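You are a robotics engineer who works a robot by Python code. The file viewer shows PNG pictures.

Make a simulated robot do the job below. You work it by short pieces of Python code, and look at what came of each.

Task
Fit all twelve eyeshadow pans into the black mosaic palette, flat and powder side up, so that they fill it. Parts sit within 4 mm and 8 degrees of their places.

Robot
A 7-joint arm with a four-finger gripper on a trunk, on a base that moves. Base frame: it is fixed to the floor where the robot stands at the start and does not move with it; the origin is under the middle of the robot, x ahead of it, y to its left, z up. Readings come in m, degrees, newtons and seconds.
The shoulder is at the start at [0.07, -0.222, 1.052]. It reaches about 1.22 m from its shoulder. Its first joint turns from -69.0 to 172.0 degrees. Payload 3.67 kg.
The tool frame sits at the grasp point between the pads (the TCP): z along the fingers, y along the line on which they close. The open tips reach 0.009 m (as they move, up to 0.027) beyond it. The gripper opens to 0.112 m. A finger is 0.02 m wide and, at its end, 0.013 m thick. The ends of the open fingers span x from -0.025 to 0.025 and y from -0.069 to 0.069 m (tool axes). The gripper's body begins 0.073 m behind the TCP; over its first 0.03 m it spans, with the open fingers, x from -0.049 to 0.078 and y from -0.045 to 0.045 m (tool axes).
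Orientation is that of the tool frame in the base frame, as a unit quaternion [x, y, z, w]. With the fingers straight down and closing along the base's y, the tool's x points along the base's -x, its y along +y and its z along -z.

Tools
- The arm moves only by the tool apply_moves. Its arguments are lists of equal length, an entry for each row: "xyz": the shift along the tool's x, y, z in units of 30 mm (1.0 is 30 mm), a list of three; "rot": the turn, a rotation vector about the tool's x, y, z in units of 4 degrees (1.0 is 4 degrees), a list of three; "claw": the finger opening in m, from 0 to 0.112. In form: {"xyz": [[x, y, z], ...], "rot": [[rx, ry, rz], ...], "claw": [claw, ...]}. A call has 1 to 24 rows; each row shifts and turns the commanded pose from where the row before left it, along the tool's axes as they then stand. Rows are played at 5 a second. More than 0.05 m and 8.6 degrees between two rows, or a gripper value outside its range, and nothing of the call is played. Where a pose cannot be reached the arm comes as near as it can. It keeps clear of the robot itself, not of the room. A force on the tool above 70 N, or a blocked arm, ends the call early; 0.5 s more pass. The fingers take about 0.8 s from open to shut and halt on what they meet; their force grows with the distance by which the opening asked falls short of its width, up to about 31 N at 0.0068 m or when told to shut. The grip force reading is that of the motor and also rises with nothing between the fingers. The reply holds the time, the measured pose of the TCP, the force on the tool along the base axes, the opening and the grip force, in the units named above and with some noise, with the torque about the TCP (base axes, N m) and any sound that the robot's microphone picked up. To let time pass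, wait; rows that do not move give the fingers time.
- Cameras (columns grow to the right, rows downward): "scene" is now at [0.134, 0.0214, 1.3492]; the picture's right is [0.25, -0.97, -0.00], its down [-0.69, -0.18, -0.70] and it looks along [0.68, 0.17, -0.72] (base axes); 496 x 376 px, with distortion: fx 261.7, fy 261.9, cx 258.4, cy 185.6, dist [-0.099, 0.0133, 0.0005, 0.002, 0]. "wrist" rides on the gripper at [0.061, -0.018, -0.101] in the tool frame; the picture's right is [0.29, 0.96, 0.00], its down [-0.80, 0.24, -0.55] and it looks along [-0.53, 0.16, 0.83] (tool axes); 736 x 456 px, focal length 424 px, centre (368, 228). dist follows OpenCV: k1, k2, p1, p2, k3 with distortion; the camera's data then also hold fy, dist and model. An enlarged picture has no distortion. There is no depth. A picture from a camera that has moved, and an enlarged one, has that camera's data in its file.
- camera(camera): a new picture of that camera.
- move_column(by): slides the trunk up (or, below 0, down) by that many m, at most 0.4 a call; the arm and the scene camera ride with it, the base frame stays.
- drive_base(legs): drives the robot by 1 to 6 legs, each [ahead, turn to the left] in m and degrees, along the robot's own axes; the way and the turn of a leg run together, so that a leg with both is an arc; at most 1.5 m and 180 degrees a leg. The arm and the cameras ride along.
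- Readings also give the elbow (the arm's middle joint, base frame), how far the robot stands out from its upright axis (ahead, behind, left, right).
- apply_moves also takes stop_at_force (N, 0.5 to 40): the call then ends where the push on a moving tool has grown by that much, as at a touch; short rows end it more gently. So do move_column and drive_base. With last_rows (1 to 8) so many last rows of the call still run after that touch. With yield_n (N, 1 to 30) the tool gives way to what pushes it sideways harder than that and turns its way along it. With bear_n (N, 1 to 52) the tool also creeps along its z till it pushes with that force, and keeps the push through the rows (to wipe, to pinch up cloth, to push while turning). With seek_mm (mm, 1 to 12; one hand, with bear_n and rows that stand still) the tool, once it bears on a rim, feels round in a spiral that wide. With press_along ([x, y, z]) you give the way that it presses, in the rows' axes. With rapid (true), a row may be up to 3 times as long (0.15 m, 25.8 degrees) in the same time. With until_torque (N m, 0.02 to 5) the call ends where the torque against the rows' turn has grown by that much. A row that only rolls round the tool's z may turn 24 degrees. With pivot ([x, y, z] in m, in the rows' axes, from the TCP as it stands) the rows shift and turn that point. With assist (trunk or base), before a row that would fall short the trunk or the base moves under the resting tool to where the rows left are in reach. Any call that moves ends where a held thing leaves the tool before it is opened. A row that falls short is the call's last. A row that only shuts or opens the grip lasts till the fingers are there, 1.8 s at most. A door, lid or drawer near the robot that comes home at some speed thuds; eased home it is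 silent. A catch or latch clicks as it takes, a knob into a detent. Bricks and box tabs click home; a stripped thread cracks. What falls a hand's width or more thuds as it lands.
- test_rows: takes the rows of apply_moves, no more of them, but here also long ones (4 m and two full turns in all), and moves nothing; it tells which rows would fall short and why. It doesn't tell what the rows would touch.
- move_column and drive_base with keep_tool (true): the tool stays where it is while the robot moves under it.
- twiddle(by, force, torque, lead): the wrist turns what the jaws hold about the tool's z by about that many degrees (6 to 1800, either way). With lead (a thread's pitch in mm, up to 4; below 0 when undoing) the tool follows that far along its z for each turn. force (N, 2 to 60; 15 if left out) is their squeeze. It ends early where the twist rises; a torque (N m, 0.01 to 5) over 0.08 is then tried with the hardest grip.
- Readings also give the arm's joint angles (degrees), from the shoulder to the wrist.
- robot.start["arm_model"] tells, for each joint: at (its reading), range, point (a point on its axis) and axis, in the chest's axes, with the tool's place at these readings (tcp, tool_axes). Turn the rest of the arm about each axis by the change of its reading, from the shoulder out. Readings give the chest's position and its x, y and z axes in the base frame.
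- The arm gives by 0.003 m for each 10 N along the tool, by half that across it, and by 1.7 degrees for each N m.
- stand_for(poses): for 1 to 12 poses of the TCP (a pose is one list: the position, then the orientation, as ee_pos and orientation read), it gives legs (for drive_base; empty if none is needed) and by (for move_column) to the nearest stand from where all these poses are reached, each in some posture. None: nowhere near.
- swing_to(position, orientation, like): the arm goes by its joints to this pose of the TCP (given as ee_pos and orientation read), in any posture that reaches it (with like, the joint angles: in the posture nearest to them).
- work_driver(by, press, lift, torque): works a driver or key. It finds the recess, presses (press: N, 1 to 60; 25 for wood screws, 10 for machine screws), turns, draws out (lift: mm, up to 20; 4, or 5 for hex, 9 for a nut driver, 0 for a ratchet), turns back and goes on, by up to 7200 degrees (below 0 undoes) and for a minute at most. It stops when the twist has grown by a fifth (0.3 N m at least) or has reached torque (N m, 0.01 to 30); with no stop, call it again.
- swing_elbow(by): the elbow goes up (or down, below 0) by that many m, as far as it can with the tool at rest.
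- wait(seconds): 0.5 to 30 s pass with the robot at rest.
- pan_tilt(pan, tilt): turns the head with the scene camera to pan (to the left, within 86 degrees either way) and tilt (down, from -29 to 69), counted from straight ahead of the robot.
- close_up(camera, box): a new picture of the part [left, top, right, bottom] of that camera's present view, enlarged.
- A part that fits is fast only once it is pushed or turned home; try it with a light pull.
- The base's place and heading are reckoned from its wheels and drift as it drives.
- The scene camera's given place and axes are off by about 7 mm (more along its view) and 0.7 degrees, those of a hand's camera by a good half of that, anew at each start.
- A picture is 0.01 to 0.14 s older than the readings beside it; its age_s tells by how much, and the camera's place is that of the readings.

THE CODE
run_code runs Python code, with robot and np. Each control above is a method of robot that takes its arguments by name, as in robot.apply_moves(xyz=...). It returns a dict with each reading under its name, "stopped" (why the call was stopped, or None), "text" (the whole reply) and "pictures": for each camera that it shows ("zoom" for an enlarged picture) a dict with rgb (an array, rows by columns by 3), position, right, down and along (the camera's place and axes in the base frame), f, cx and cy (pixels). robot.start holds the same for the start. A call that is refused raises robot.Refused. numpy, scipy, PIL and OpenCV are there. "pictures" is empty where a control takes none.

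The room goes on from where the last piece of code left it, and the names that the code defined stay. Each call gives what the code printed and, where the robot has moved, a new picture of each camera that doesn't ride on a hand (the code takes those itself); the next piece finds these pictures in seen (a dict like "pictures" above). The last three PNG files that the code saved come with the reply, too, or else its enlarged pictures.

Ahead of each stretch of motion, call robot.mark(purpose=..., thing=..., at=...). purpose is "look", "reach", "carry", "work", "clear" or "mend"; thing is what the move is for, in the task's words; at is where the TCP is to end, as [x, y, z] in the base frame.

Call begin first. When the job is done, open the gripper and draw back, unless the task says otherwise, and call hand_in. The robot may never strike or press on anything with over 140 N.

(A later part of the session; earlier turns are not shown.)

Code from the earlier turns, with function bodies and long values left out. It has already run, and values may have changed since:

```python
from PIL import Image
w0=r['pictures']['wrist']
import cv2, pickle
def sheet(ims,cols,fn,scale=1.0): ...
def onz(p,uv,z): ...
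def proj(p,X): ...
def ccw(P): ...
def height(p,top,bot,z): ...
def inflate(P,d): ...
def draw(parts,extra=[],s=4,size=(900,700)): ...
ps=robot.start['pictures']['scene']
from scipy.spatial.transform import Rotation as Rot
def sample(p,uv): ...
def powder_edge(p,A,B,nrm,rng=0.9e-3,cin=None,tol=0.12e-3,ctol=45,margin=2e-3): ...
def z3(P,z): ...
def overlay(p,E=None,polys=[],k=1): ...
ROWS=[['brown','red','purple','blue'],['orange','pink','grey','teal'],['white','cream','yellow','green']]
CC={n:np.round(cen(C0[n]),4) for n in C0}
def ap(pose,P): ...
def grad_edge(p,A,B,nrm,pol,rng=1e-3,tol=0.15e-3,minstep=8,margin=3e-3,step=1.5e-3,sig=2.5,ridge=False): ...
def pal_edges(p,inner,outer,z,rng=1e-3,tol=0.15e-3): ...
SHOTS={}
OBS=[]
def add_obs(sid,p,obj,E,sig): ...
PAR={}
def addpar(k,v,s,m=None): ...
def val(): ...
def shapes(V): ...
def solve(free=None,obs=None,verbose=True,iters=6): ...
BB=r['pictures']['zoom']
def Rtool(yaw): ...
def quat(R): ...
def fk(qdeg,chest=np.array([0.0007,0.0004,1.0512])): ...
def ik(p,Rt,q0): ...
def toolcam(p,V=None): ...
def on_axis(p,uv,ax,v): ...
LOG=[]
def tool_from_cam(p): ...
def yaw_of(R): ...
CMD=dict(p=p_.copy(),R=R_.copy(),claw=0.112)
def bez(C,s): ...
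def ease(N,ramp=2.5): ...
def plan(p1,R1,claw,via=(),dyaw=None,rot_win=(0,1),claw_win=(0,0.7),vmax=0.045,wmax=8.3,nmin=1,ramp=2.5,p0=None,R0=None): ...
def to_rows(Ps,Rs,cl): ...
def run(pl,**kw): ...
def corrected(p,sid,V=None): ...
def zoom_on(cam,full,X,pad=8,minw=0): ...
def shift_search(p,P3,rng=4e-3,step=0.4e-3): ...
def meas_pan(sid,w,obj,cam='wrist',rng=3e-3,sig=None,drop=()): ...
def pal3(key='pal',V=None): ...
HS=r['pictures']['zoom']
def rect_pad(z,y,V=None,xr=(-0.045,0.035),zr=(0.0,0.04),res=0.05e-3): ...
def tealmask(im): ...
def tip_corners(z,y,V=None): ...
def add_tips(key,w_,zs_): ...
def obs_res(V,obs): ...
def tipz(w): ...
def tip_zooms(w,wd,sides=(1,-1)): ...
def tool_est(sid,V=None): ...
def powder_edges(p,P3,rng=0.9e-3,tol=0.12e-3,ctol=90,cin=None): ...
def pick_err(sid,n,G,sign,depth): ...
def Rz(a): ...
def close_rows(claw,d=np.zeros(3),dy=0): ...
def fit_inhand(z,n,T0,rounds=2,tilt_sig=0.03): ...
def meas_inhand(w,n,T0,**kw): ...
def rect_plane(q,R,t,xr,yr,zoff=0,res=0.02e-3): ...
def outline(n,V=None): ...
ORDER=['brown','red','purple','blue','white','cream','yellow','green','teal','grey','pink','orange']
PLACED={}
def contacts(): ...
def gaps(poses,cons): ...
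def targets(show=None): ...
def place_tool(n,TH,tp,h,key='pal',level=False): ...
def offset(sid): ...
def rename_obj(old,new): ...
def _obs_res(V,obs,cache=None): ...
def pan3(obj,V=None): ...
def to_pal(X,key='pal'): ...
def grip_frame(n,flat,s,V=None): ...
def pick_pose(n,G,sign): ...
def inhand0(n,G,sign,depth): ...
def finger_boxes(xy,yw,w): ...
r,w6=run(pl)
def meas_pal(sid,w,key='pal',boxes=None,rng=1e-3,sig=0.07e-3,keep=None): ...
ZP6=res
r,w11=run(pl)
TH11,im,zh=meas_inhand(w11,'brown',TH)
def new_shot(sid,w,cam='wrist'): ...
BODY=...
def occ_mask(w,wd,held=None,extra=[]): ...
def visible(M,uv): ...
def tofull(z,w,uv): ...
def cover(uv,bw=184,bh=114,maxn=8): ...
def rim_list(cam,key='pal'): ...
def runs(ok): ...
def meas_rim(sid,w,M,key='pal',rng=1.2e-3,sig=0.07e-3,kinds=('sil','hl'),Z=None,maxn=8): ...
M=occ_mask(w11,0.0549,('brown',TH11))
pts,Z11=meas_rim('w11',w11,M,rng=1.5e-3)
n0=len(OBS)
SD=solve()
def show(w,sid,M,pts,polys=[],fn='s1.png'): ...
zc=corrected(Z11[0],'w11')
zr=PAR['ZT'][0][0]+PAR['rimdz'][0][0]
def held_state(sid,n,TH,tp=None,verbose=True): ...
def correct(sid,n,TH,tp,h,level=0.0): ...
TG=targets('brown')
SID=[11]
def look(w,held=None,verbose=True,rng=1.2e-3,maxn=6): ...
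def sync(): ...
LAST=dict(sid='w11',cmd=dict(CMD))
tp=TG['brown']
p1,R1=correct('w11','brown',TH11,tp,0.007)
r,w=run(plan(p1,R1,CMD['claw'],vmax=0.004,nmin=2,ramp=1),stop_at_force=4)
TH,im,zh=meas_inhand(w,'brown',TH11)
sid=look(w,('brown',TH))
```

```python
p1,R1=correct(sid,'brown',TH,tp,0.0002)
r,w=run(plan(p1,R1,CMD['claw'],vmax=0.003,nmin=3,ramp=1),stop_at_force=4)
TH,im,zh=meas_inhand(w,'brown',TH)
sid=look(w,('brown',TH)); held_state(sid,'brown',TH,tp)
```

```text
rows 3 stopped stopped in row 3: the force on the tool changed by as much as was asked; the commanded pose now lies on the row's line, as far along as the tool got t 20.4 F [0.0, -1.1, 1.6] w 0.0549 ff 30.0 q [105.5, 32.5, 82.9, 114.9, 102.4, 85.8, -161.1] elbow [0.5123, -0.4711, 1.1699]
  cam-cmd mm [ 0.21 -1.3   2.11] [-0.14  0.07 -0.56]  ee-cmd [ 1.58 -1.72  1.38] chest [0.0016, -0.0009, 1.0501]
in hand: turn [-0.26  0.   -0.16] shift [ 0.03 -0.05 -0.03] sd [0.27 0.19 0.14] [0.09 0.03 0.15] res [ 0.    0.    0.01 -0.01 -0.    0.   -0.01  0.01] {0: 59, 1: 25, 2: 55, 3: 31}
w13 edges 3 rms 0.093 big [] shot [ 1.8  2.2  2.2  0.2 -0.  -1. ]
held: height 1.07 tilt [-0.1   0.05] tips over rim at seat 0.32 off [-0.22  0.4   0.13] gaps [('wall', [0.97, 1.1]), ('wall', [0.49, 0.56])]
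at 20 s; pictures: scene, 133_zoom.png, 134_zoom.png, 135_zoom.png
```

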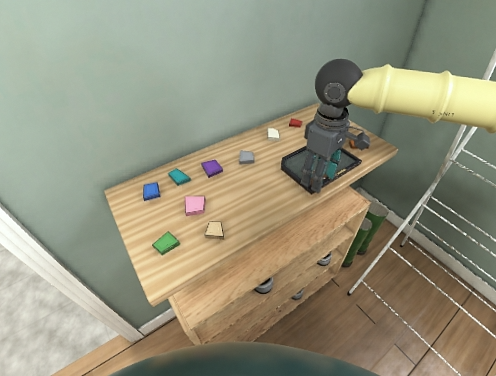

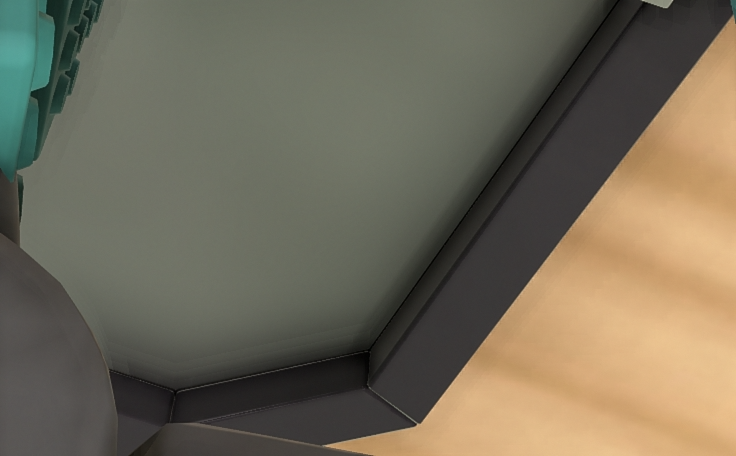

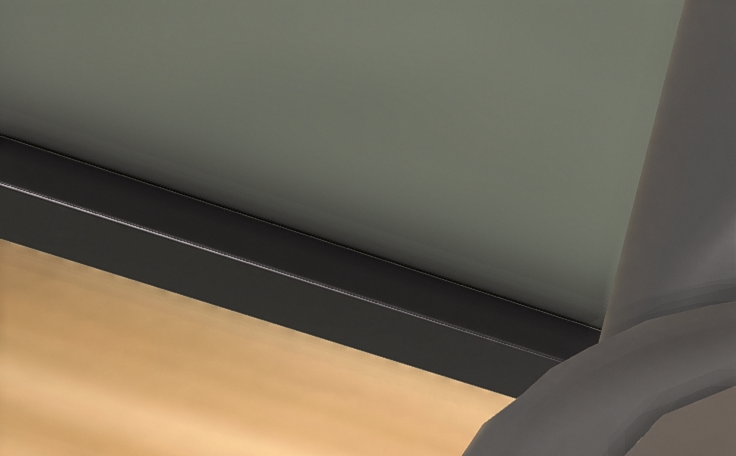

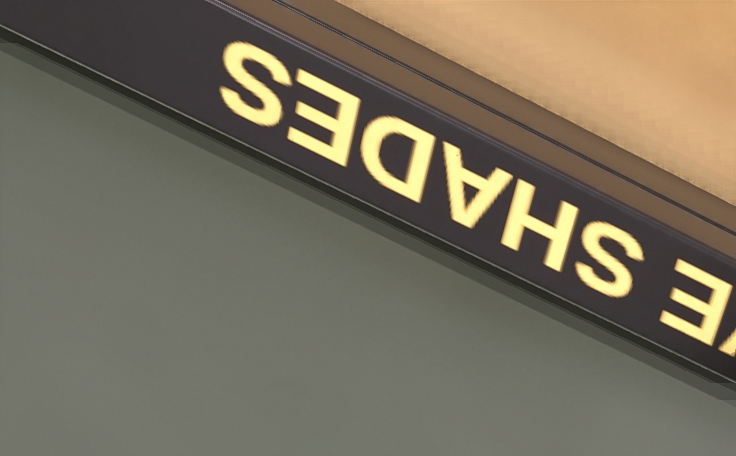

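```python
def drop_shot(sid):
    OBS[:]=[o for o in OBS if o['shot']!=sid]; PAR.pop('shot_'+sid,None); SHOTS.pop(sid,None)
drop_shot(sid); LAST['sid']=None
sid=look(w,('brown',TH),rng=2e-3); held_state(sid,'brown',TH,tp)
print(LOG[-1]['r']['text'])
zs=robot.close_up(camera='scene',box=[288,163,336,199])['pictures']['zoom']
zw=robot.close_up(camera='wrist',box=[290,100,474,280])['pictures']['zoom']
show(w,sid,LAST['M'],LAST['pts']); sheet([zw['rgb'],zs['rgb']],2,'s2.png')
```

```text
w14 edges 5 rms 0.074 big [] shot [ 0.   0.2  0.3  0.2 -0.5  0.2]
held: height 2.18 tilt [-0.22  0.15] tips over rim at seat 0.32 off [0.17 0.04 0.02] gaps [('wall', [0.66, 0.69]), ('wall', [0.91, 0.93])]
time: 20.4
ee_pos: [0.6223, -0.0029, 0.9201]
orientation: [-0.517, 0.856, 0.0, 0.0]
contact_force: [0.0, -1.1, 1.6]
moment: [0.03, -0.01, -0.01]
gripper_width: 0.0549
finger_force: 30.0
joint angles: [105.5, 32.5, 82.9, 114.9, 102.4, 85.8, -161.1]
elbow: [0.5123, -0.4711, 1.1699]
joints allow a turn about the tool's z of: [360.0, -10.0]
trunk travel left (down, up): [-0.499, 0.341]
robot x, y, heading: [-0.0016, 0.0004, 0.0]
stands out: [0.674, 0.28, 0.3, 0.55]
chest position: [0.0016, -0.0009, 1.0501]
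chest axes: [[1.0, 0.0, -0.0002], [0.0, 1.0, 0.0004], [0.0002, -0.0004, 1.0]]
head pan, tilt: [14.4, 45.6]
stopped in row 3: the force on the tool changed by as much as was asked; the commanded pose now lies on the row's line, as far along as the tool got
at 20 s; pictures: s1.png, s2.png
```

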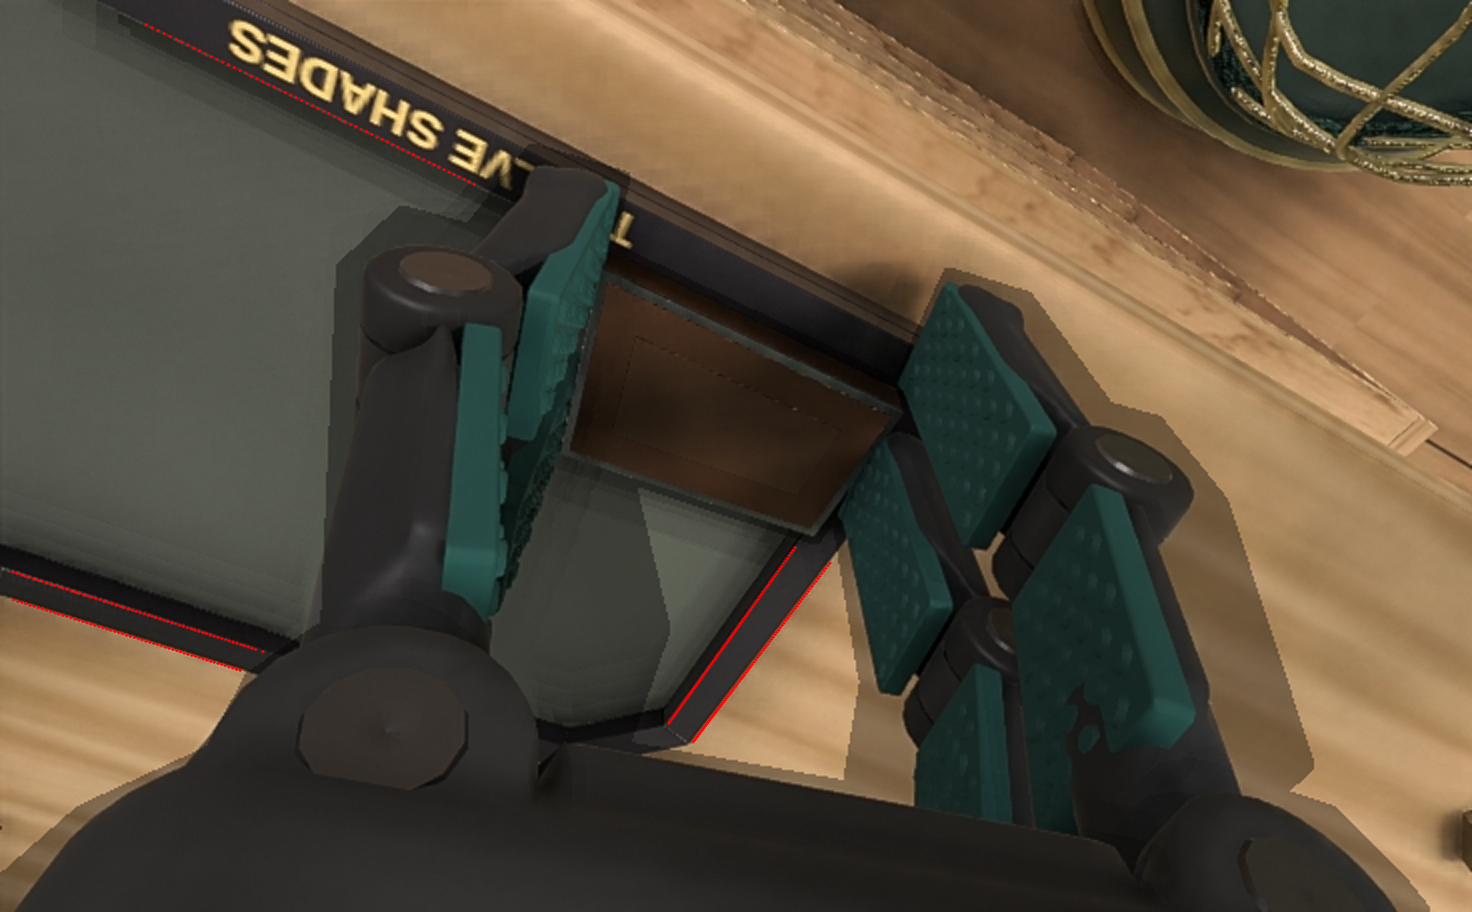

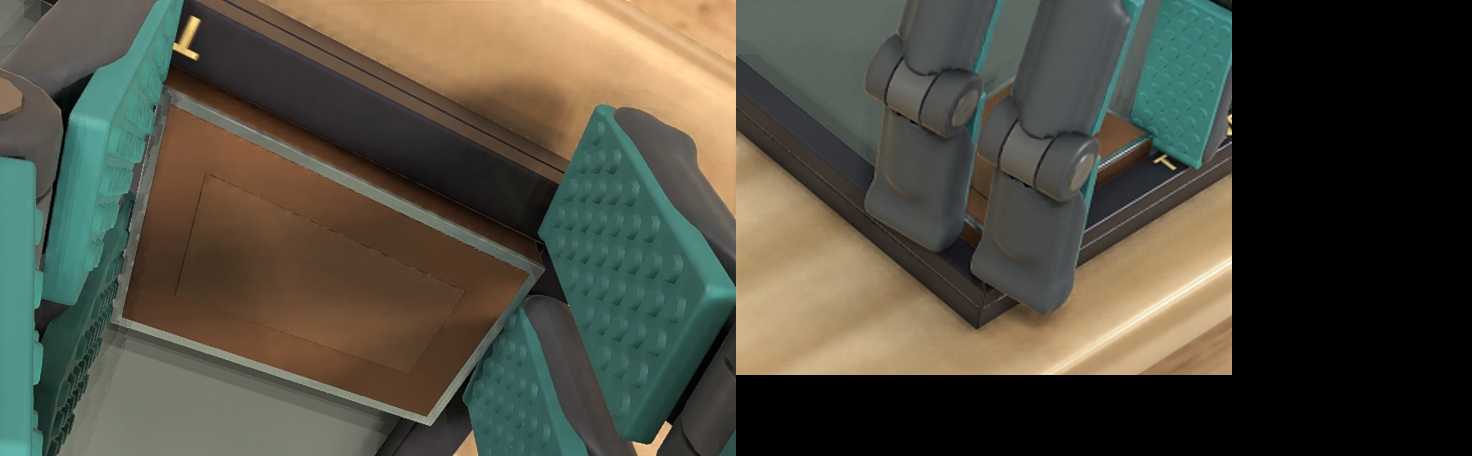

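```python
for L in LOG: print(L['r']['time'],L['r']['chest position'],np.array(L['r']['chest axes'])[2],L['r']['trunk travel left (down, up)'],L['r']['contact_force'],L['r']['moment'])
r=robot.wait(seconds=0.8); print(r['text'])
w=robot.camera(camera='wrist')['pictures']['wrist']
sid=look(w,('brown',TH),rng=2e-3); held_state(sid,'brown',TH,tp)
sc=robot.camera(camera='scene')['pictures']['scene']; new_shot('s15',sc,'scene')
for n in ('green','cream','pink','blue','teal','purple','grey','red'): meas_pan('s15',sc,n,'scene')
solve(['shot_s15'],verbose=False)
i_,o_,z_=pal3(); ims=[]; addpar('pal@t',PAR['pal'][0],[0.003,0.003,0.03])
for k,(u,v) in {'cut':(287,163),'right':(355,163),'near':(312,186)}.items():
    z=robot.close_up(camera='scene',box=[u-24,v-18,u+24,v+18])['pictures']['zoom']; E=pal_edges(corrected(z,'s15'),i_,o_,z_,tol=0.2e-3); E={a:b for a,b in E.items() if a[2]=='sil' and len(b)>15}; add_obs('s15',z,'pal@t',E,0.12e-3); ims.append(overlay(z,E))
solve(['pal@t'],[o for o in OBS if o['obj']=='pal@t']); print((PAR['pal@t'][0]-PAR['pal'][0])*[1000,1000,57.3])
sheet(ims,3,'s1.png')
```

```text
2.9 [0.0005, 0.0002, 1.0512] [ 0.     -0.0003  1.    ] [-0.5, 0.34] [0.2, 0.0, -0.9] [0.02, 0.02, -0.02]
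4.1 [0.0006, 0.0004, 1.0512] [ 0.0001 -0.0001  1.    ] [-0.5, 0.34] [0.0, -0.1, -0.4] [-0.04, -0.02, 0.01]
5.4 [0.0007, 0.0004, 1.0512] [ 0.0002 -0.0001  1.    ] [-0.5, 0.34] [0.7, -0.1, 0.1] [0.06, 0.03, 0.01]
6.2 [0.0007, 0.0003, 1.0512] [ 0.0001 -0.0002  1.    ] [-0.5, 0.34] [-0.8, 0.1, 0.8] [0.02, 0.0, -0.02]
7.9 [-0.0002, 0.0009, 1.0518] [-0.0002  0.0015  1.    ] [-0.5, 0.34] [-0.6, 1.0, -0.7] [-0.06, -0.02, -0.04]
9.6 [-0.0004, -0.0013, 1.0515] [ 0.0003 -0.0003  1.    ] [-0.5, 0.34] [-0.2, 0.4, -0.5] [-0.02, -0.03, 0.0]
10.8 [-0.0004, -0.0013, 1.0515] [ 0.0002 -0.0003  1.    ] [-0.5, 0.34] [0.3, 0.0, -0.3] [0.02, 0.0, -0.01]
12.1 [-0.0004, -0.0013, 1.0515] [ 0.0002 -0.0003  1.    ] [-0.5, 0.34] [-0.1, 0.1, 1.3] [0.02, 0.02, -0.01]
12.8 [-0.0004, -0.0013, 1.0515] [ 0.0002 -0.0003  1.    ] [-0.5, 0.34] [0.3, 0.1, 0.8] [-0.01, 0.01, 0.02]
18.4 [-0.0003, -0.0008, 1.0515] [ 0.0003 -0.0003  1.    ] [-0.5, 0.34] [-0.5, 0.6, -0.2] [-0.02, -0.03, -0.04]
19.1 [-0.0003, -0.0008, 1.0515] [ 0.0003 -0.0003  1.    ] [-0.5, 0.34] [0.3, -0.5, 0.3] [0.01, 0.01, 0.01]
20.4 [0.0016, -0.0009, 1.0501] [ 0.0002 -0.0004  1.    ] [-0.499, 0.341] [0.0, -1.1, 1.6] [0.03, -0.01, -0.01]
time: 21.2
ee_pos: [0.6223, -0.0028, 0.9202]
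orientation: [-0.517, 0.856, 0.001, 0.0]
contact_force: [-0.6, -0.3, 0.9]
mean force: [-0.2, -0.66, 0.48]
moment: [-0.05, -0.01, 0.02]
gripper_width: 0.0549
finger_force: 30.2
joint angles: [105.5, 32.5, 82.9, 114.9, 102.4, 85.8, -161.1]
elbow: [0.5123, -0.4711, 1.1699]
trunk travel left (down, up): [-0.499, 0.341]
robot x, y, heading: [-0.0016, 0.0004, 0.0]
stands out: [0.674, 0.28, 0.3, 0.55]
chest position: [0.0016, -0.0009, 1.0501]
chest axes: [[1.0, 0.0, -0.0002], [0.0, 1.0, 0.0004], [0.0002, -0.0004, 1.0]]
head pan, tilt: [14.4, 45.6]
w15 edges 5 rms 0.074 big [] shot [-0.5  0.4  0.4  0.3 -0.5  0.2]
held: height 2.21 tilt [-0.19  0.15] tips over rim at seat 0.32 off [0.07 0.17 0.03] gaps [('wall', [0.79, 0.83]), ('wall', [0.8, 0.83])]
rms mm 0.08357915851105543
[-0.3344  0.0584 -0.0352]
at 21 s; pictures: scene, s1.png
```

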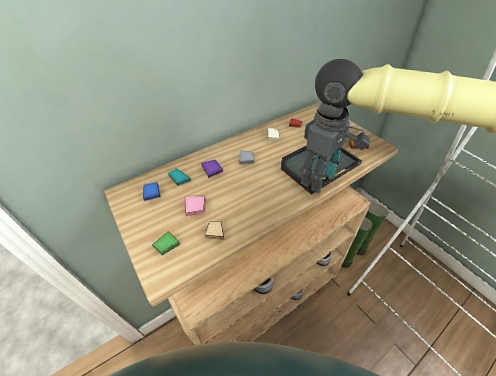

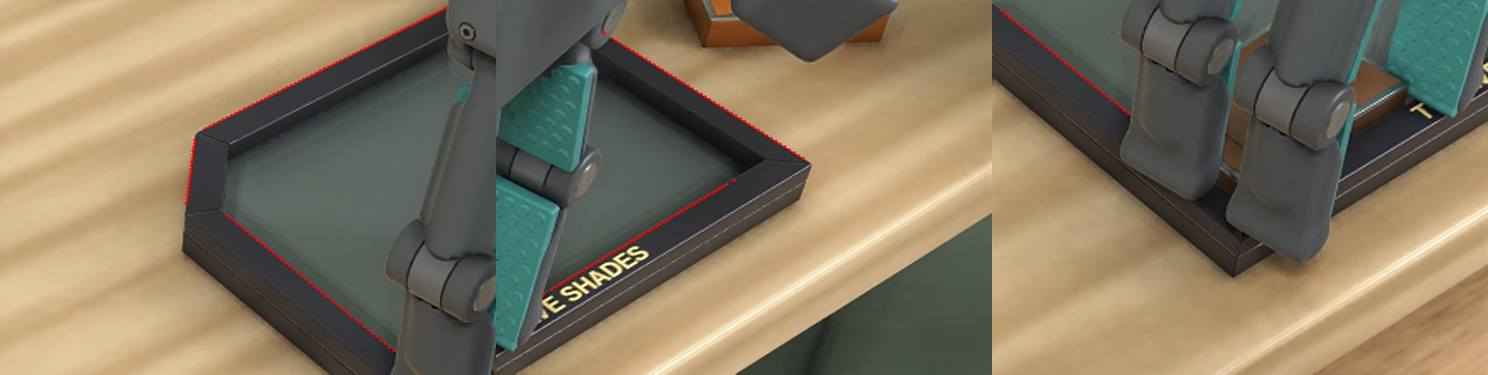

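```python
OBS[:]=[o for o in OBS if o['obj']!='pal@t']; PAR.pop('pal@t')
def resync(sid):
    p,R=tool_est(sid); CMD.update(p=p,R=R); LAST['cmd']=dict(CMD)
resync(sid)
p1,R1=correct(sid,'brown',TH,tp,0.0002)
r,w=run(([p1]*3,[R1]*3,[CMD['claw']]*3)); print(r.get('mean force'),r['moment'])
TH,im,zh=meas_inhand(w,'brown',TH)
sid=look(w,('brown',TH),rng=2e-3); held_state(sid,'brown',TH,tp)
show(w,sid,LAST['M'],LAST['pts'])
```

```text
rows 3 stopped None t 21.8 F [1.8, 1.5, 4.6] w 0.0549 ff 30.4 q [105.5, 32.6, 82.9, 115.0, 102.4, 85.7, -161.1] elbow [0.5106, -0.4712, 1.1681]
  cam-cmd mm [-0.16  0.5   1.84] [ 0.09 -0.11  0.03]  ee-cmd [1.21 0.12 1.09] chest [0.0015, -0.0008, 1.0502]
[2.08, 1.4, 4.62] [-0.01, -0.04, -0.01]
in hand: turn [-0.01 -0.   -0.01] shift [-0.   -0.    0.01] sd [0.27 0.19 0.14] [0.09 0.03 0.15] res [ 0.    0.    0.01 -0.01 -0.    0.   -0.01  0.01] {0: 59, 1: 25, 2: 55, 3: 31}
w16 edges 3 rms 0.089 big [] shot [-0.6  1.4  0.5  0.1  0.2 -0.8]
held: height 1.20 tilt [-0.22  0.09] tips over rim at seat 0.32 off [-0.48  0.52  0.07] gaps [('wall', [1.11, 1.19]), ('wall', [0.25, 0.29])]
at 22 s; pictures: scene, s1.png
```

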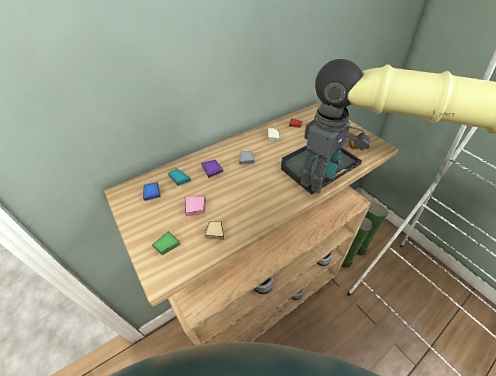

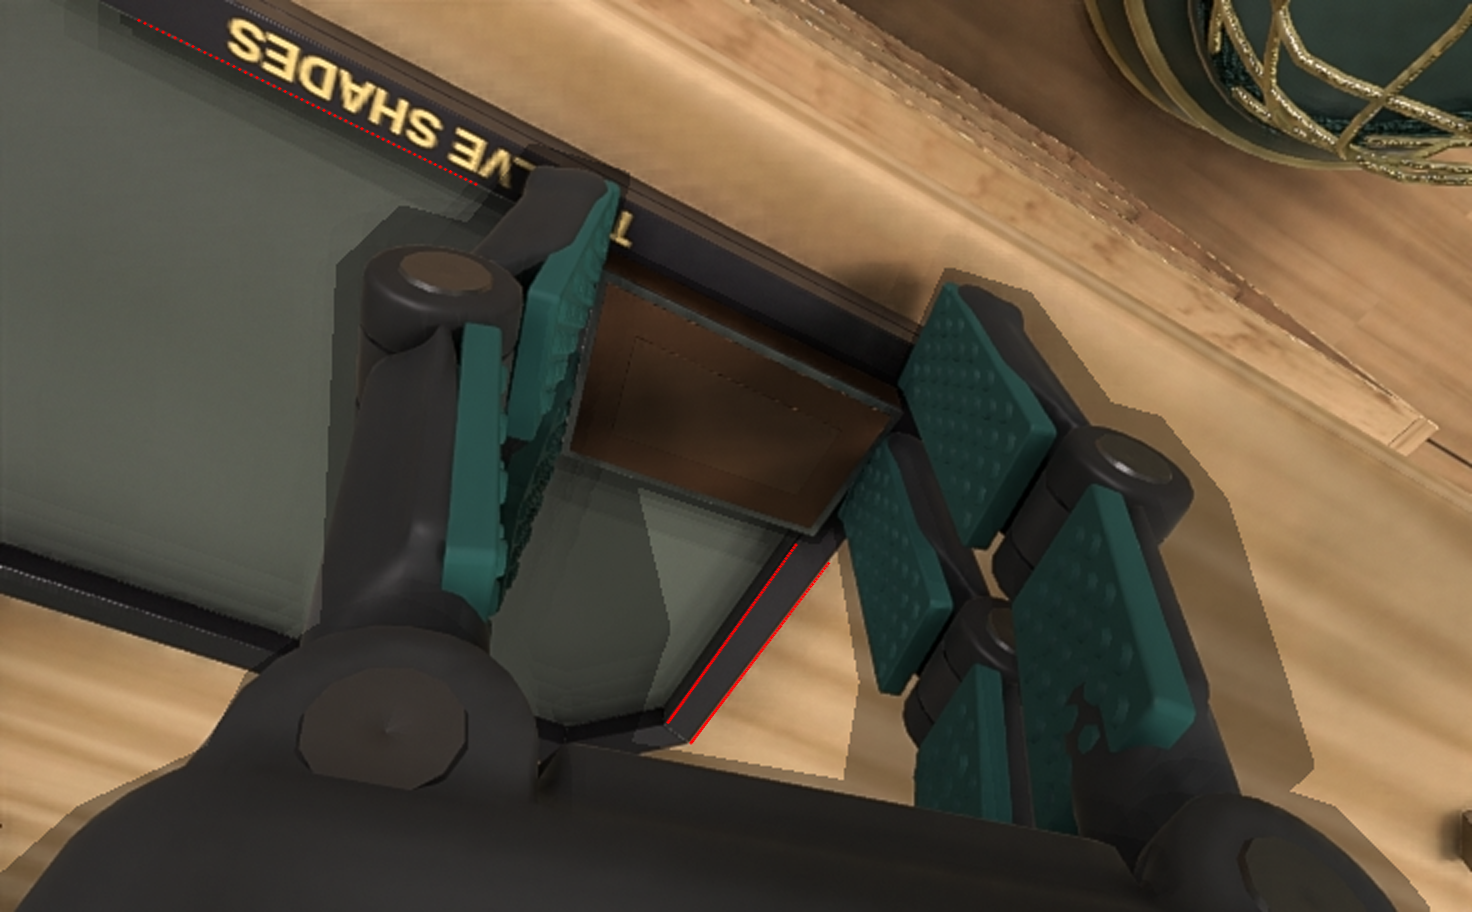

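```python
drop_shot(sid); sid='w15'; LAST.update(sid=sid,cmd=dict(CMD,p=tool_est(sid)[0],R=tool_est(sid)[1]))
pose,h,X,tilt=held_state(sid,'brown',TH,tp)
robot.mark(purpose='clear',thing='brown eyeshadow pan',at=(CMD['p']+[0,0,0.002]).tolist())
p1=CMD['p']+[0,0,0.0019]
r,w=run(([p1]*3,[CMD['R']]*3,[CMD['claw'],0.062,0.062])); print(r.get('mean force'),r['moment'])
TH2,im,zh=meas_inhand(w,'brown',TH)
zs=robot.close_up(camera='scene',box=[288,163,336,199])['pictures']['zoom']
sheet([im,zs['rgb']],2,'s1.png')
```

```text
held: height 2.20 tilt [-0.19  0.14] tips over rim at seat 0.33 off [0.07 0.18 0.04] gaps [('wall', [0.79, 0.84]), ('wall', [0.8, 0.83])]
rows 3 stopped None t 22.7 F [-0.2, 0.0, 0.2] w 0.062 ff 0.0 q [105.5, 32.6, 82.8, 115.1, 102.3, 85.7, -161.0] elbow [0.5106, -0.4712, 1.1681]
  cam-cmd mm [-0.63  0.41 -1.95] [0.03 0.01 0.07]  ee-cmd [-0.79 -0.38 -1.41] chest [0.0016, -0.0009, 1.0501]
[0.13, -0.16, 0.53] [-0.03, 0.0, -0.02]
in hand: turn [ 0.11 -0.05 -0.02] shift [-0.65 -0.31 -0.32] sd [0.24 0.19 0.13] [0.09 0.03 0.16] res [ 0.01 -0.01 -0.   -0.   -0.01  0.01 -0.01  0.  ] {0: 61, 1: 35, 2: 55, 3: 31}
at 23 s; pictures: scene, s1.png
```

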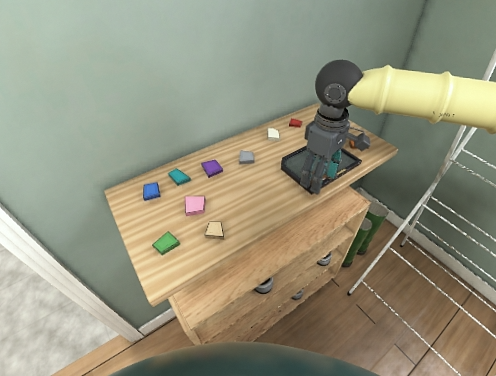

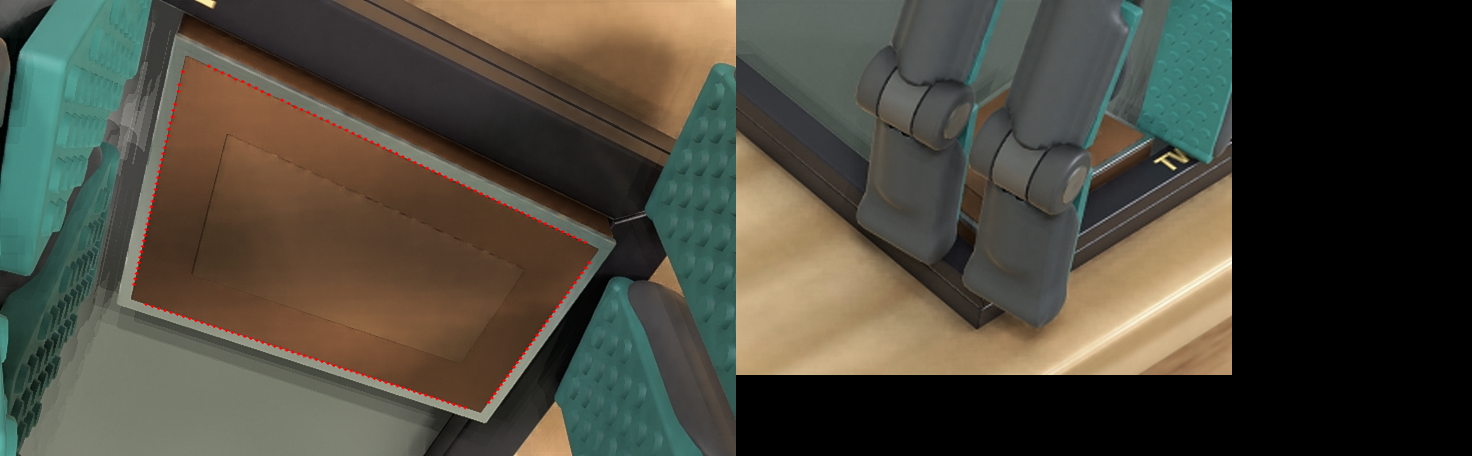

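```python
def seat(n,pose):
    pal=PAR['pal'][0]; addpar(n+'@in',np.r_[ap(pal,pose[None,:2])[0],pal[2]+pose[2]],[0.003,0.003,0.05]); PLACED[n]=pose.copy()
seat('brown',pose); PAR['floordz']=[np.array([0.0088]),np.array([0.0075]),np.array([0.003])]; PAR['rimdz'][2]=np.array([0.001])
LAST['sid']=None
sid=look(w,None,rng=2e-3)
SD=solve()
for k in ('dp','ZT','rimdz','floordz','palgeo','pal','bias','wrist','shot_'+sid): print(k,PAR[k][0],'+-',SD[k])
sync(); print(PAR['lay'][0][:3],PLACED)
show(w,sid,LAST['M'],LAST['pts'])
zc=corrected(robot.close_up(camera='wrist',box=[230,190,400,290])['pictures']['zoom'],sid)
P=ap(PAR['brown@in'][0],outline('brown')-CC['brown']); zt=PAR['ZT'][0][0]+PAR['floordz'][0][0]; i_,o_,z_=pal3()
zq=corrected(robot.close_up(camera='wrist',box=[380,150,500,290])['pictures']['zoom'],sid)
Image.fromarray(overlay(zq,None,[z3(P,zt-0.0002),z3(i_,z_),z3(o_,z_)],k=2)).save('s2.png')
```

```text
w17 edges 8 rms 0.058 big [] shot [ 0.1  0.4 -0.1 -0.  -1.2  1.2]
rms mm 0.07516439721720881
dp [2.1739] +- [0.1581]
ZT [0.8908] +- [0.0007]
rimdz [0.0021] +- [0.0004]
floordz [0.0084] +- [0.0005]
palgeo [172.9928 120.9297  18.294    8.4459] +- [0.2448 0.2042 0.1139 0.1774]
pal [ 0.6989  0.0022 -0.6749] +- [0.0003 0.0003 0.0009]
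bias [-0.0814  0.0085 -0.0705] +- [0.0126 0.0493 0.1619]
wrist [ 0.003   0.0019 -0.0003 -0.0015 -0.0016 -0.0064] +- [0.0005 0.0006 0.0005 0.0001 0.0003 0.0006]
shot_w17 [ 0.0002 -0.0003 -0.0003 -0.0001 -0.001   0.001 ] +- [0.0013 0.0013 0.0014 0.0003 0.0003 0.0003]
[172.9646 120.987   17.9825] {'brown': array([-0.0593, -0.0441,  0.0044])}
at 23 s; pictures: s1.png, s2.png
```

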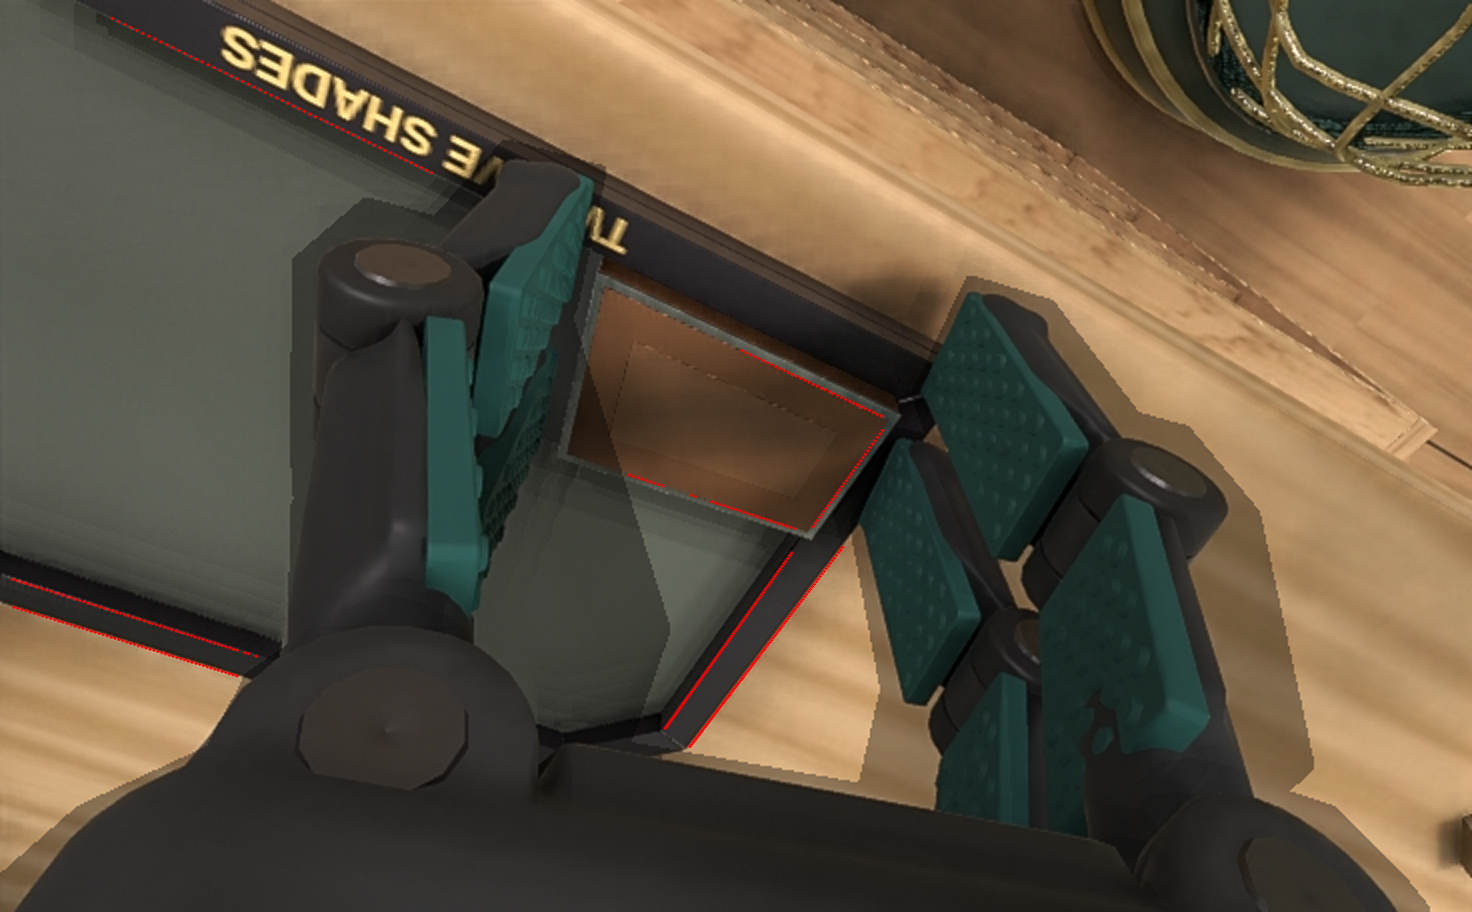

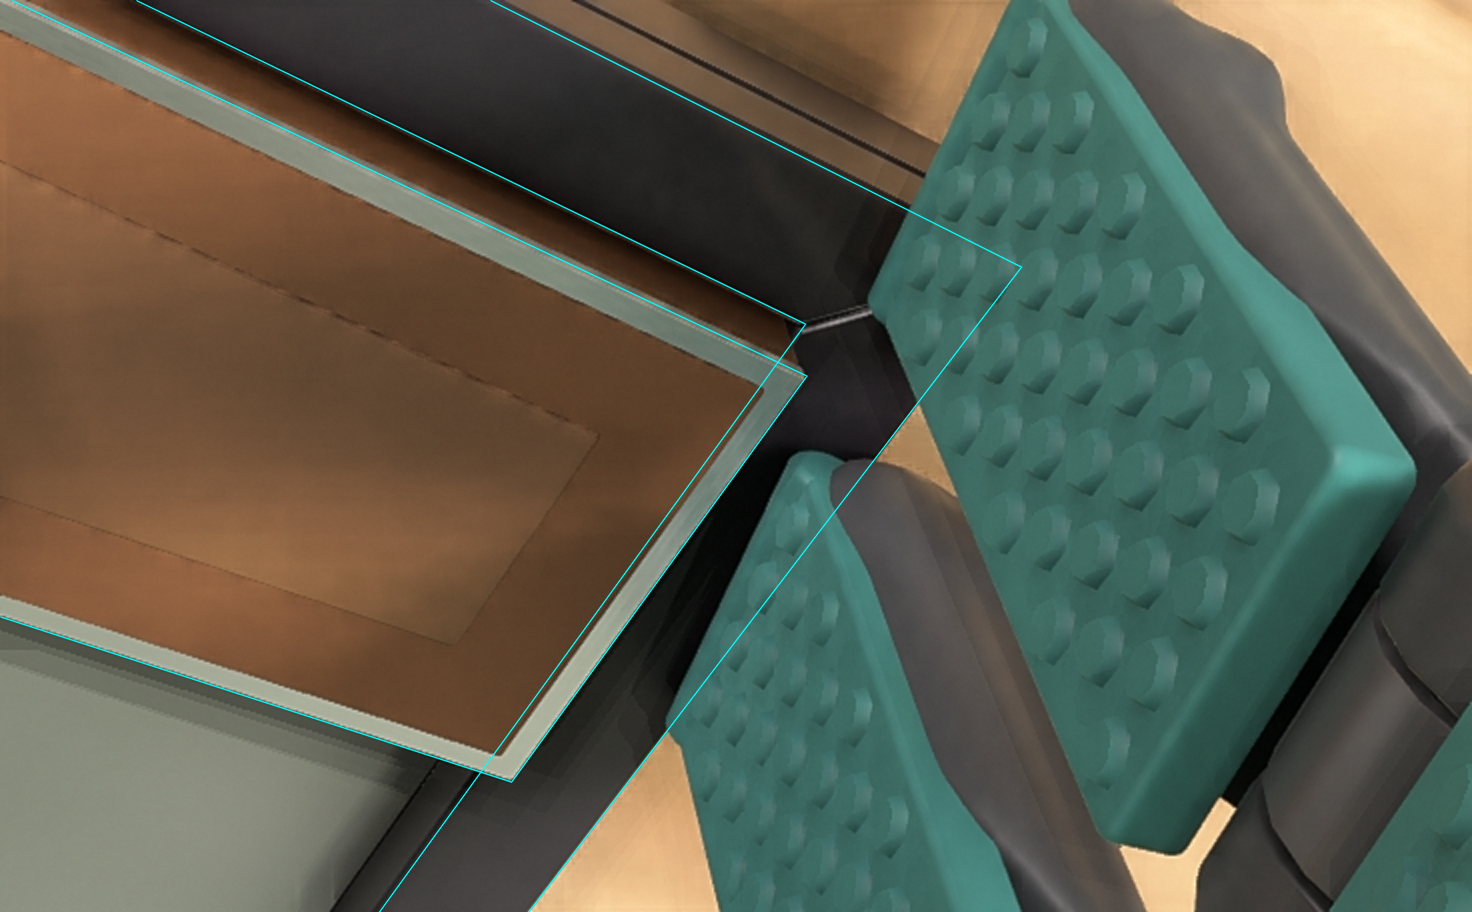

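```python
def pdist(A,B):
    best=-1e9
    for P,Qp in((A,B),(B,A)):
        P=ccw(P)
        for i in range(len(P)):
            e=P[(i+1)%len(P)]-P[i]; nr=np.array([e[1],-e[0]])/np.linalg.norm(e); best=max(best,((Qp-P[i])@nr).min())
    return best
def grip_options(n,before,flats=(0,2),free=False):
    out=[]; OLs={m:outline(m) for m in before}; P=outline(n)
    for flat in flats:
        L=np.linalg.norm(P[(flat+1)%len(P)]-P[flat])
        for s in np.arange(-0.005,L+0.005,0.001):
            c,a,w,I=grip_frame(n,flat,s); lo,hi=I['support']
            sup=[x for x in np.arange(-0.025,0.0251,0.0005) if abs(x)>=0.005 and lo<=x<=hi]
            if not sup: continue
            m=min(I['contact']-min(sup),max(sup)-I['contact']); both=min(-0.005-min(sup),max(sup)-0.005)
            cl=min([pdist(b,OLs[k]) for k in OLs for b in finger_boxes(c,np.degrees(a),w)]+[0.01])
            out.append(dict(flat=flat,s=s,w=w,m=m,both=both,off=abs(I['com']-I['contact']),cl=cl,I=I,score=min(m,0.012)+min(both,0.003)*2-0.6*abs(I['com']-I['contact'])-(0 if free else 10*max(0,0.0012-cl))-(0.004 if 0.004<abs(I['vertex'])<0.0055 else 0)))
    return sorted(out,key=lambda o:-o['score'])
GR={}
for k,n in enumerate(ORDER[1:],1):
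    o=grip_options(n,ORDER[:k],free=n in ROWS[1])[0]; GR[n]=grip_frame(n,o['flat'],o['s'])
    print(n,'flat',o['flat'],{a:round(o[a]*1000,1) for a in('s','w','m','both','off','cl')},{a:np.round(np.array(b)*1000,1).tolist() for a,b in o['I'].items()},'pick yaws',[round(pick_pose(n,GR[n],s)[1]%360) for s in(1,-1)],'place',[round((np.degrees(PAR['pal'][0][2]+GR[n][1])+d)%360) for d in(0,180)])
ims=[]
for k,n in enumerate(ORDER[1:],1):
    c,a,w,I=GR[n]; ims.append(draw({m:outline(m)*1000 for m in ORDER[:k+1]}|{},[b*1000 for b in finger_boxes(c,np.degrees(a),w)],s=2,size=(460,340)))
sheet(ims,3,'s1.png')
```

```text
red flat 2 {'s': np.float64(10.0), 'w': np.float64(38.0), 'm': np.float64(15.0), 'both': np.float64(5.0), 'off': np.float64(3.5), 'cl': np.float64(1.3)} {'contact': 5.0, 'com': 8.5, 'support': [-10.0, 25.1], 'vertex': -1.5} pick yaws [178, 358] place [147, 327]
purple flat 0 {'s': np.float64(45.0), 'w': np.float64(42.5), 'm': np.float64(13.6), 'both': np.float64(3.5), 'off': np.float64(12.5), 'cl': 10.0} {'contact': -5.1, 'com': -17.6, 'support': [-45.0, 8.8], 'vertex': 3.9} pick yaws [223, 43] place [321, 141]
blue flat 2 {'s': np.float64(8.0), 'w': np.float64(46.0), 'm': np.float64(13.0), 'both': np.float64(3.0), 'off': np.float64(7.2), 'cl': np.float64(6.6)} {'contact': 5.0, 'com': 12.3, 'support': [-8.0, 31.3], 'vertex': -3.7} pick yaws [306, 126] place [147, 327]
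white flat 2 {'s': np.float64(8.0), 'w': np.float64(35.8), 'm': np.float64(13.1), 'both': np.float64(3.0), 'off': np.float64(14.3), 'cl': 10.0} {'contact': 5.1, 'com': 19.4, 'support': [-8.0, 31.4], 'vertex': -3.2} pick yaws [18, 198] place [141, 321]
cream flat 0 {'s': np.float64(25.0), 'w': np.float64(37.5), 'm': np.float64(19.5), 'both': np.float64(11.0), 'off': np.float64(1.6), 'cl': np.float64(1.1)} {'contact': -5.0, 'com': -6.6, 'support': [-25.0, 16.2], 'vertex': 3.2} pick yaws [280, 100] place [318, 138]
yellow flat 2 {'s': np.float64(13.0), 'w': np.float64(40.4), 'm': np.float64(18.1), 'both': np.float64(8.0), 'off': np.float64(9.6), 'cl': np.float64(8.8)} {'contact': 5.1, 'com': 14.7, 'support': [-13.0, 43.4], 'vertex': -3.3} pick yaws [349, 169] place [141, 321]
green flat 0 {'s': np.float64(33.0), 'w': np.float64(42.6), 'm': np.float64(11.0), 'both': np.float64(1.0), 'off': np.float64(7.1), 'cl': np.float64(1.8)} {'contact': -5.0, 'com': -12.2, 'support': [-33.0, 6.1], 'vertex': 3.6} pick yaws [64, 244] place [318, 138]
teal flat 0 {'s': np.float64(17.0), 'w': np.float64(32.9), 'm': np.float64(20.0), 'both': np.float64(12.0), 'off': np.float64(9.3), 'cl': np.float64(-14.7)} {'contact': 5.0, 'com': 14.3, 'support': [-17.0, 40.2], 'vertex': -4.0} pick yaws [65, 245] place [327, 147]
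grey flat 2 {'s': np.float64(40.0), 'w': np.float64(40.1), 'm': np.float64(14.1), 'both': np.float64(4.0), 'off': np.float64(9.3), 'cl': np.float64(-14.7)} {'contact': -5.1, 'com': -14.4, 'support': [-40.0, 9.3], 'vertex': 3.0} pick yaws [193, 13] place [138, 318]
pink flat 0 {'s': np.float64(14.0), 'w': np.float64(47.1), 'm': np.float64(19.1), 'both': np.float64(9.0), 'off': np.float64(9.5), 'cl': np.float64(-13.9)} {'contact': 5.1, 'com': 14.5, 'support': [-14.0, 39.4], 'vertex': -3.6} pick yaws [207, 27] place [327, 147]
orange flat 0 {'s': np.float64(8.0), 'w': np.float64(51.6), 'm': np.float64(9.5), 'both': np.float64(3.0), 'off': np.float64(2.2), 'cl': np.float64(-14.7)} {'contact': 5.0, 'com': 7.2, 'support': [-8.0, 14.9], 'vertex': -3.2} pick yaws [23, 203] place [327, 147]
at 23 s; pictures: s1.png
```

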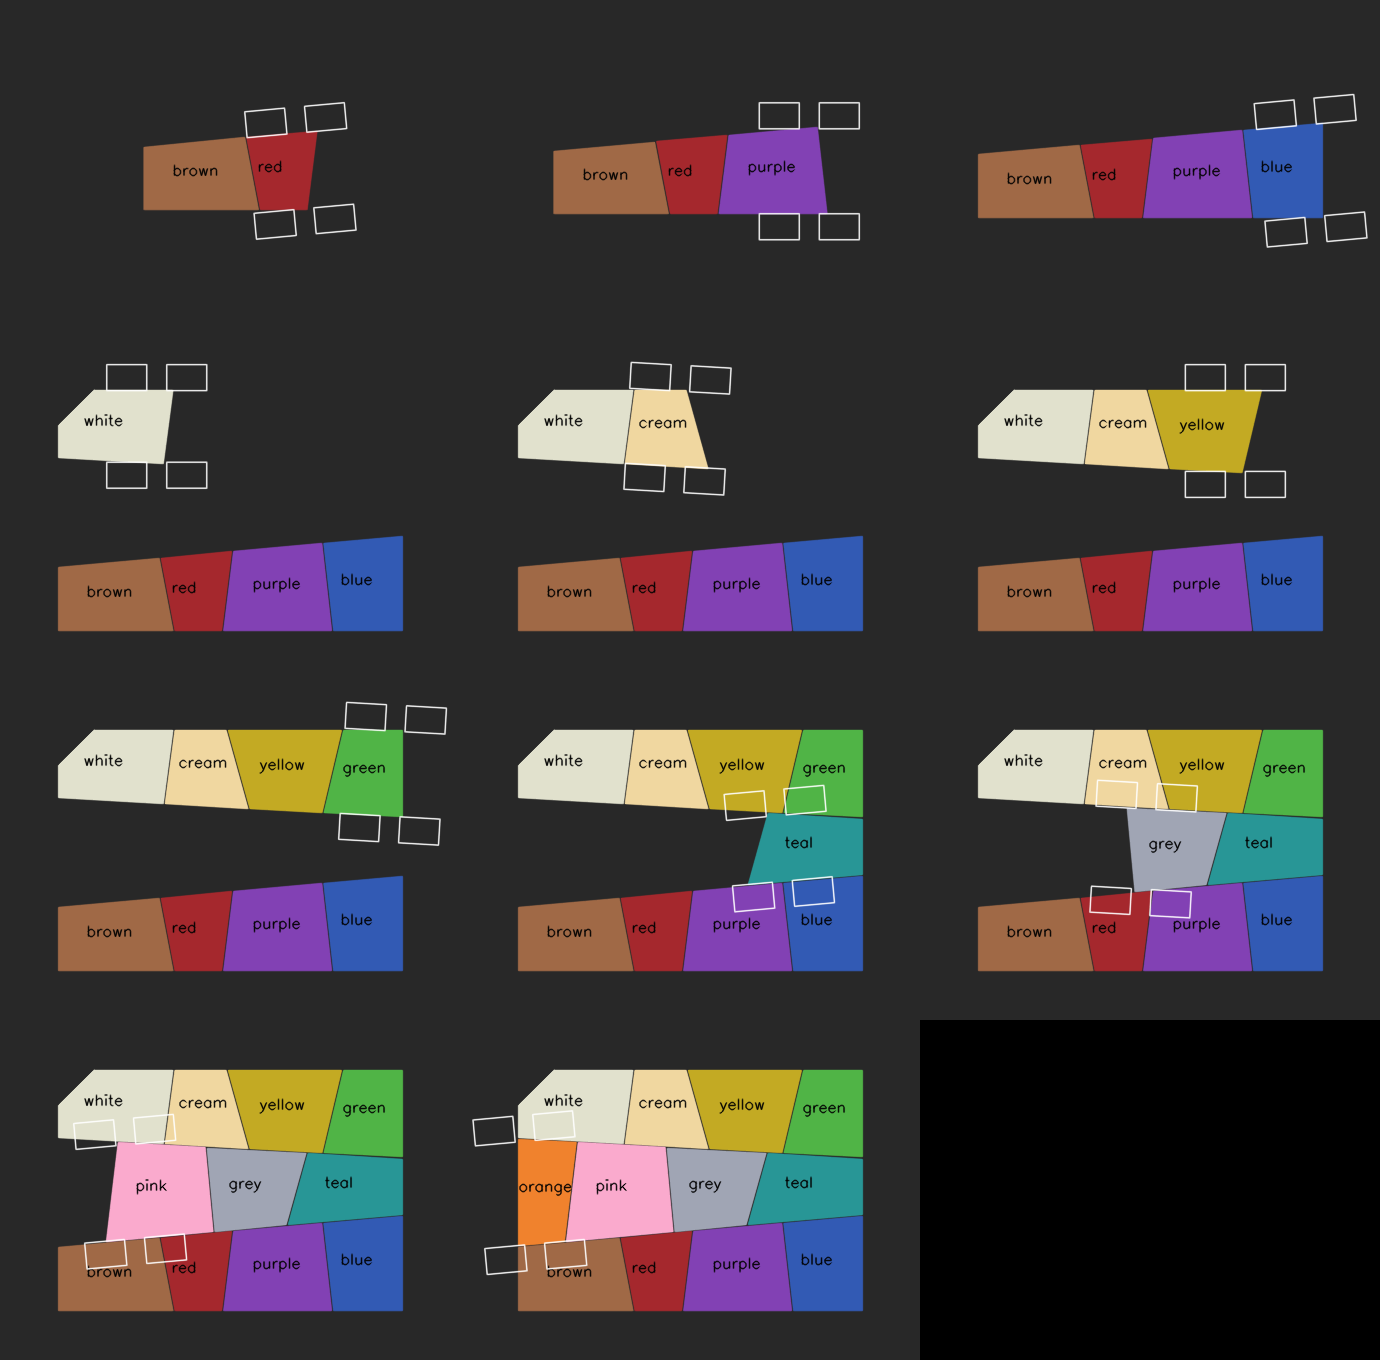

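```python
ZTv=PAR['ZT'][0][0]; ztab=ZTv-0.0101
wc0=corrected(w0,'w0'); psc=corrected(ps,'s0')
B=np.vstack([onz(wc0,[(510,262),(400,313),(280,368)],ztab),onz(psc,[(318,102),(250,132),(200,153),(140,177)],ztab)])[:,:2]
m=B.mean(0); d=np.linalg.svd(B-m)[2][0]; vdir=np.array([-d[1],d[0]]); vdir*=np.sign(vdir[0]); print(vdir,B@vdir)
Bc=corrected(BB,'w0')
print('baseboard foot',onz(Bc,[(80,305),(393,98)],0)[:,:2]@vdir)
for h in (0.06,0.08,0.1,0.12): print(h,'front top',onz(Bc,[(88,342),(425,122)],h)[:,:2]@vdir,'at wall',onz(Bc,[(100,354),(432,137)],h)[:,:2]@vdir)
for n in ORDER[1:]: print(n,(pick_pose(n,GR[n],1)[0]@vdir).round(3))
z=robot.close_up(camera='scene',box=[280,50,400,200])['pictures']['zoom']; Image.fromarray(cv2.resize(z['rgb'],None,fx=2,fy=2)).save('s1.png')
q=corrected(HS,'s0'); p1_,R1_=tool_est('w1')
def in_tool(q,p,R):
    o=dict(q); o['position']=R.T@(q['position']-p)
    for k in('right','down','along'): o[k]=R.T@q[k]
    return o
qt=in_tool(q,p1_,R1_)
print('cam housing',on_axis(qt,np.array([(316,412)])/2,1,-0.03),'ball',on_axis(qt,np.array([(378,140)])/2,1,0),'body',on_axis(qt,np.array([(436,410),(568,410)])/2,1,-0.04),'box',on_axis(qt,np.array([(616,420)])/2,1,-0.012))
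```

```text
[0.628  0.7782] [0.6876 0.6852 0.6812 0.6886 0.6761 0.6759 0.6828]
baseboard foot [0.6858 0.6892]
0.06 front top [0.6913 0.6949] at wall [0.7012 0.7041]
0.08 front top [0.686  0.6895] at wall [0.6957 0.6985]
0.1 front top [0.6806 0.6841] at wall [0.6902 0.693 ]
0.12 front top [0.6753 0.6787] at wall [0.6847 0.6874]
red 0.628
purple 0.576
blue 0.613
white 0.599
cream 0.413
yellow 0.541
green 0.459
teal 0.6
grey 0.562
pink 0.517
orange 0.422
cam housing [[ 0.0805 -0.03   -0.1213]] ball [[ 0.0441  0.     -0.2218]] body [[ 0.0257 -0.04   -0.1294]
 [-0.03   -0.04   -0.1309]] box [[-0.0497 -0.012  -0.1101]]
at 23 s; pictures: s1.png
```

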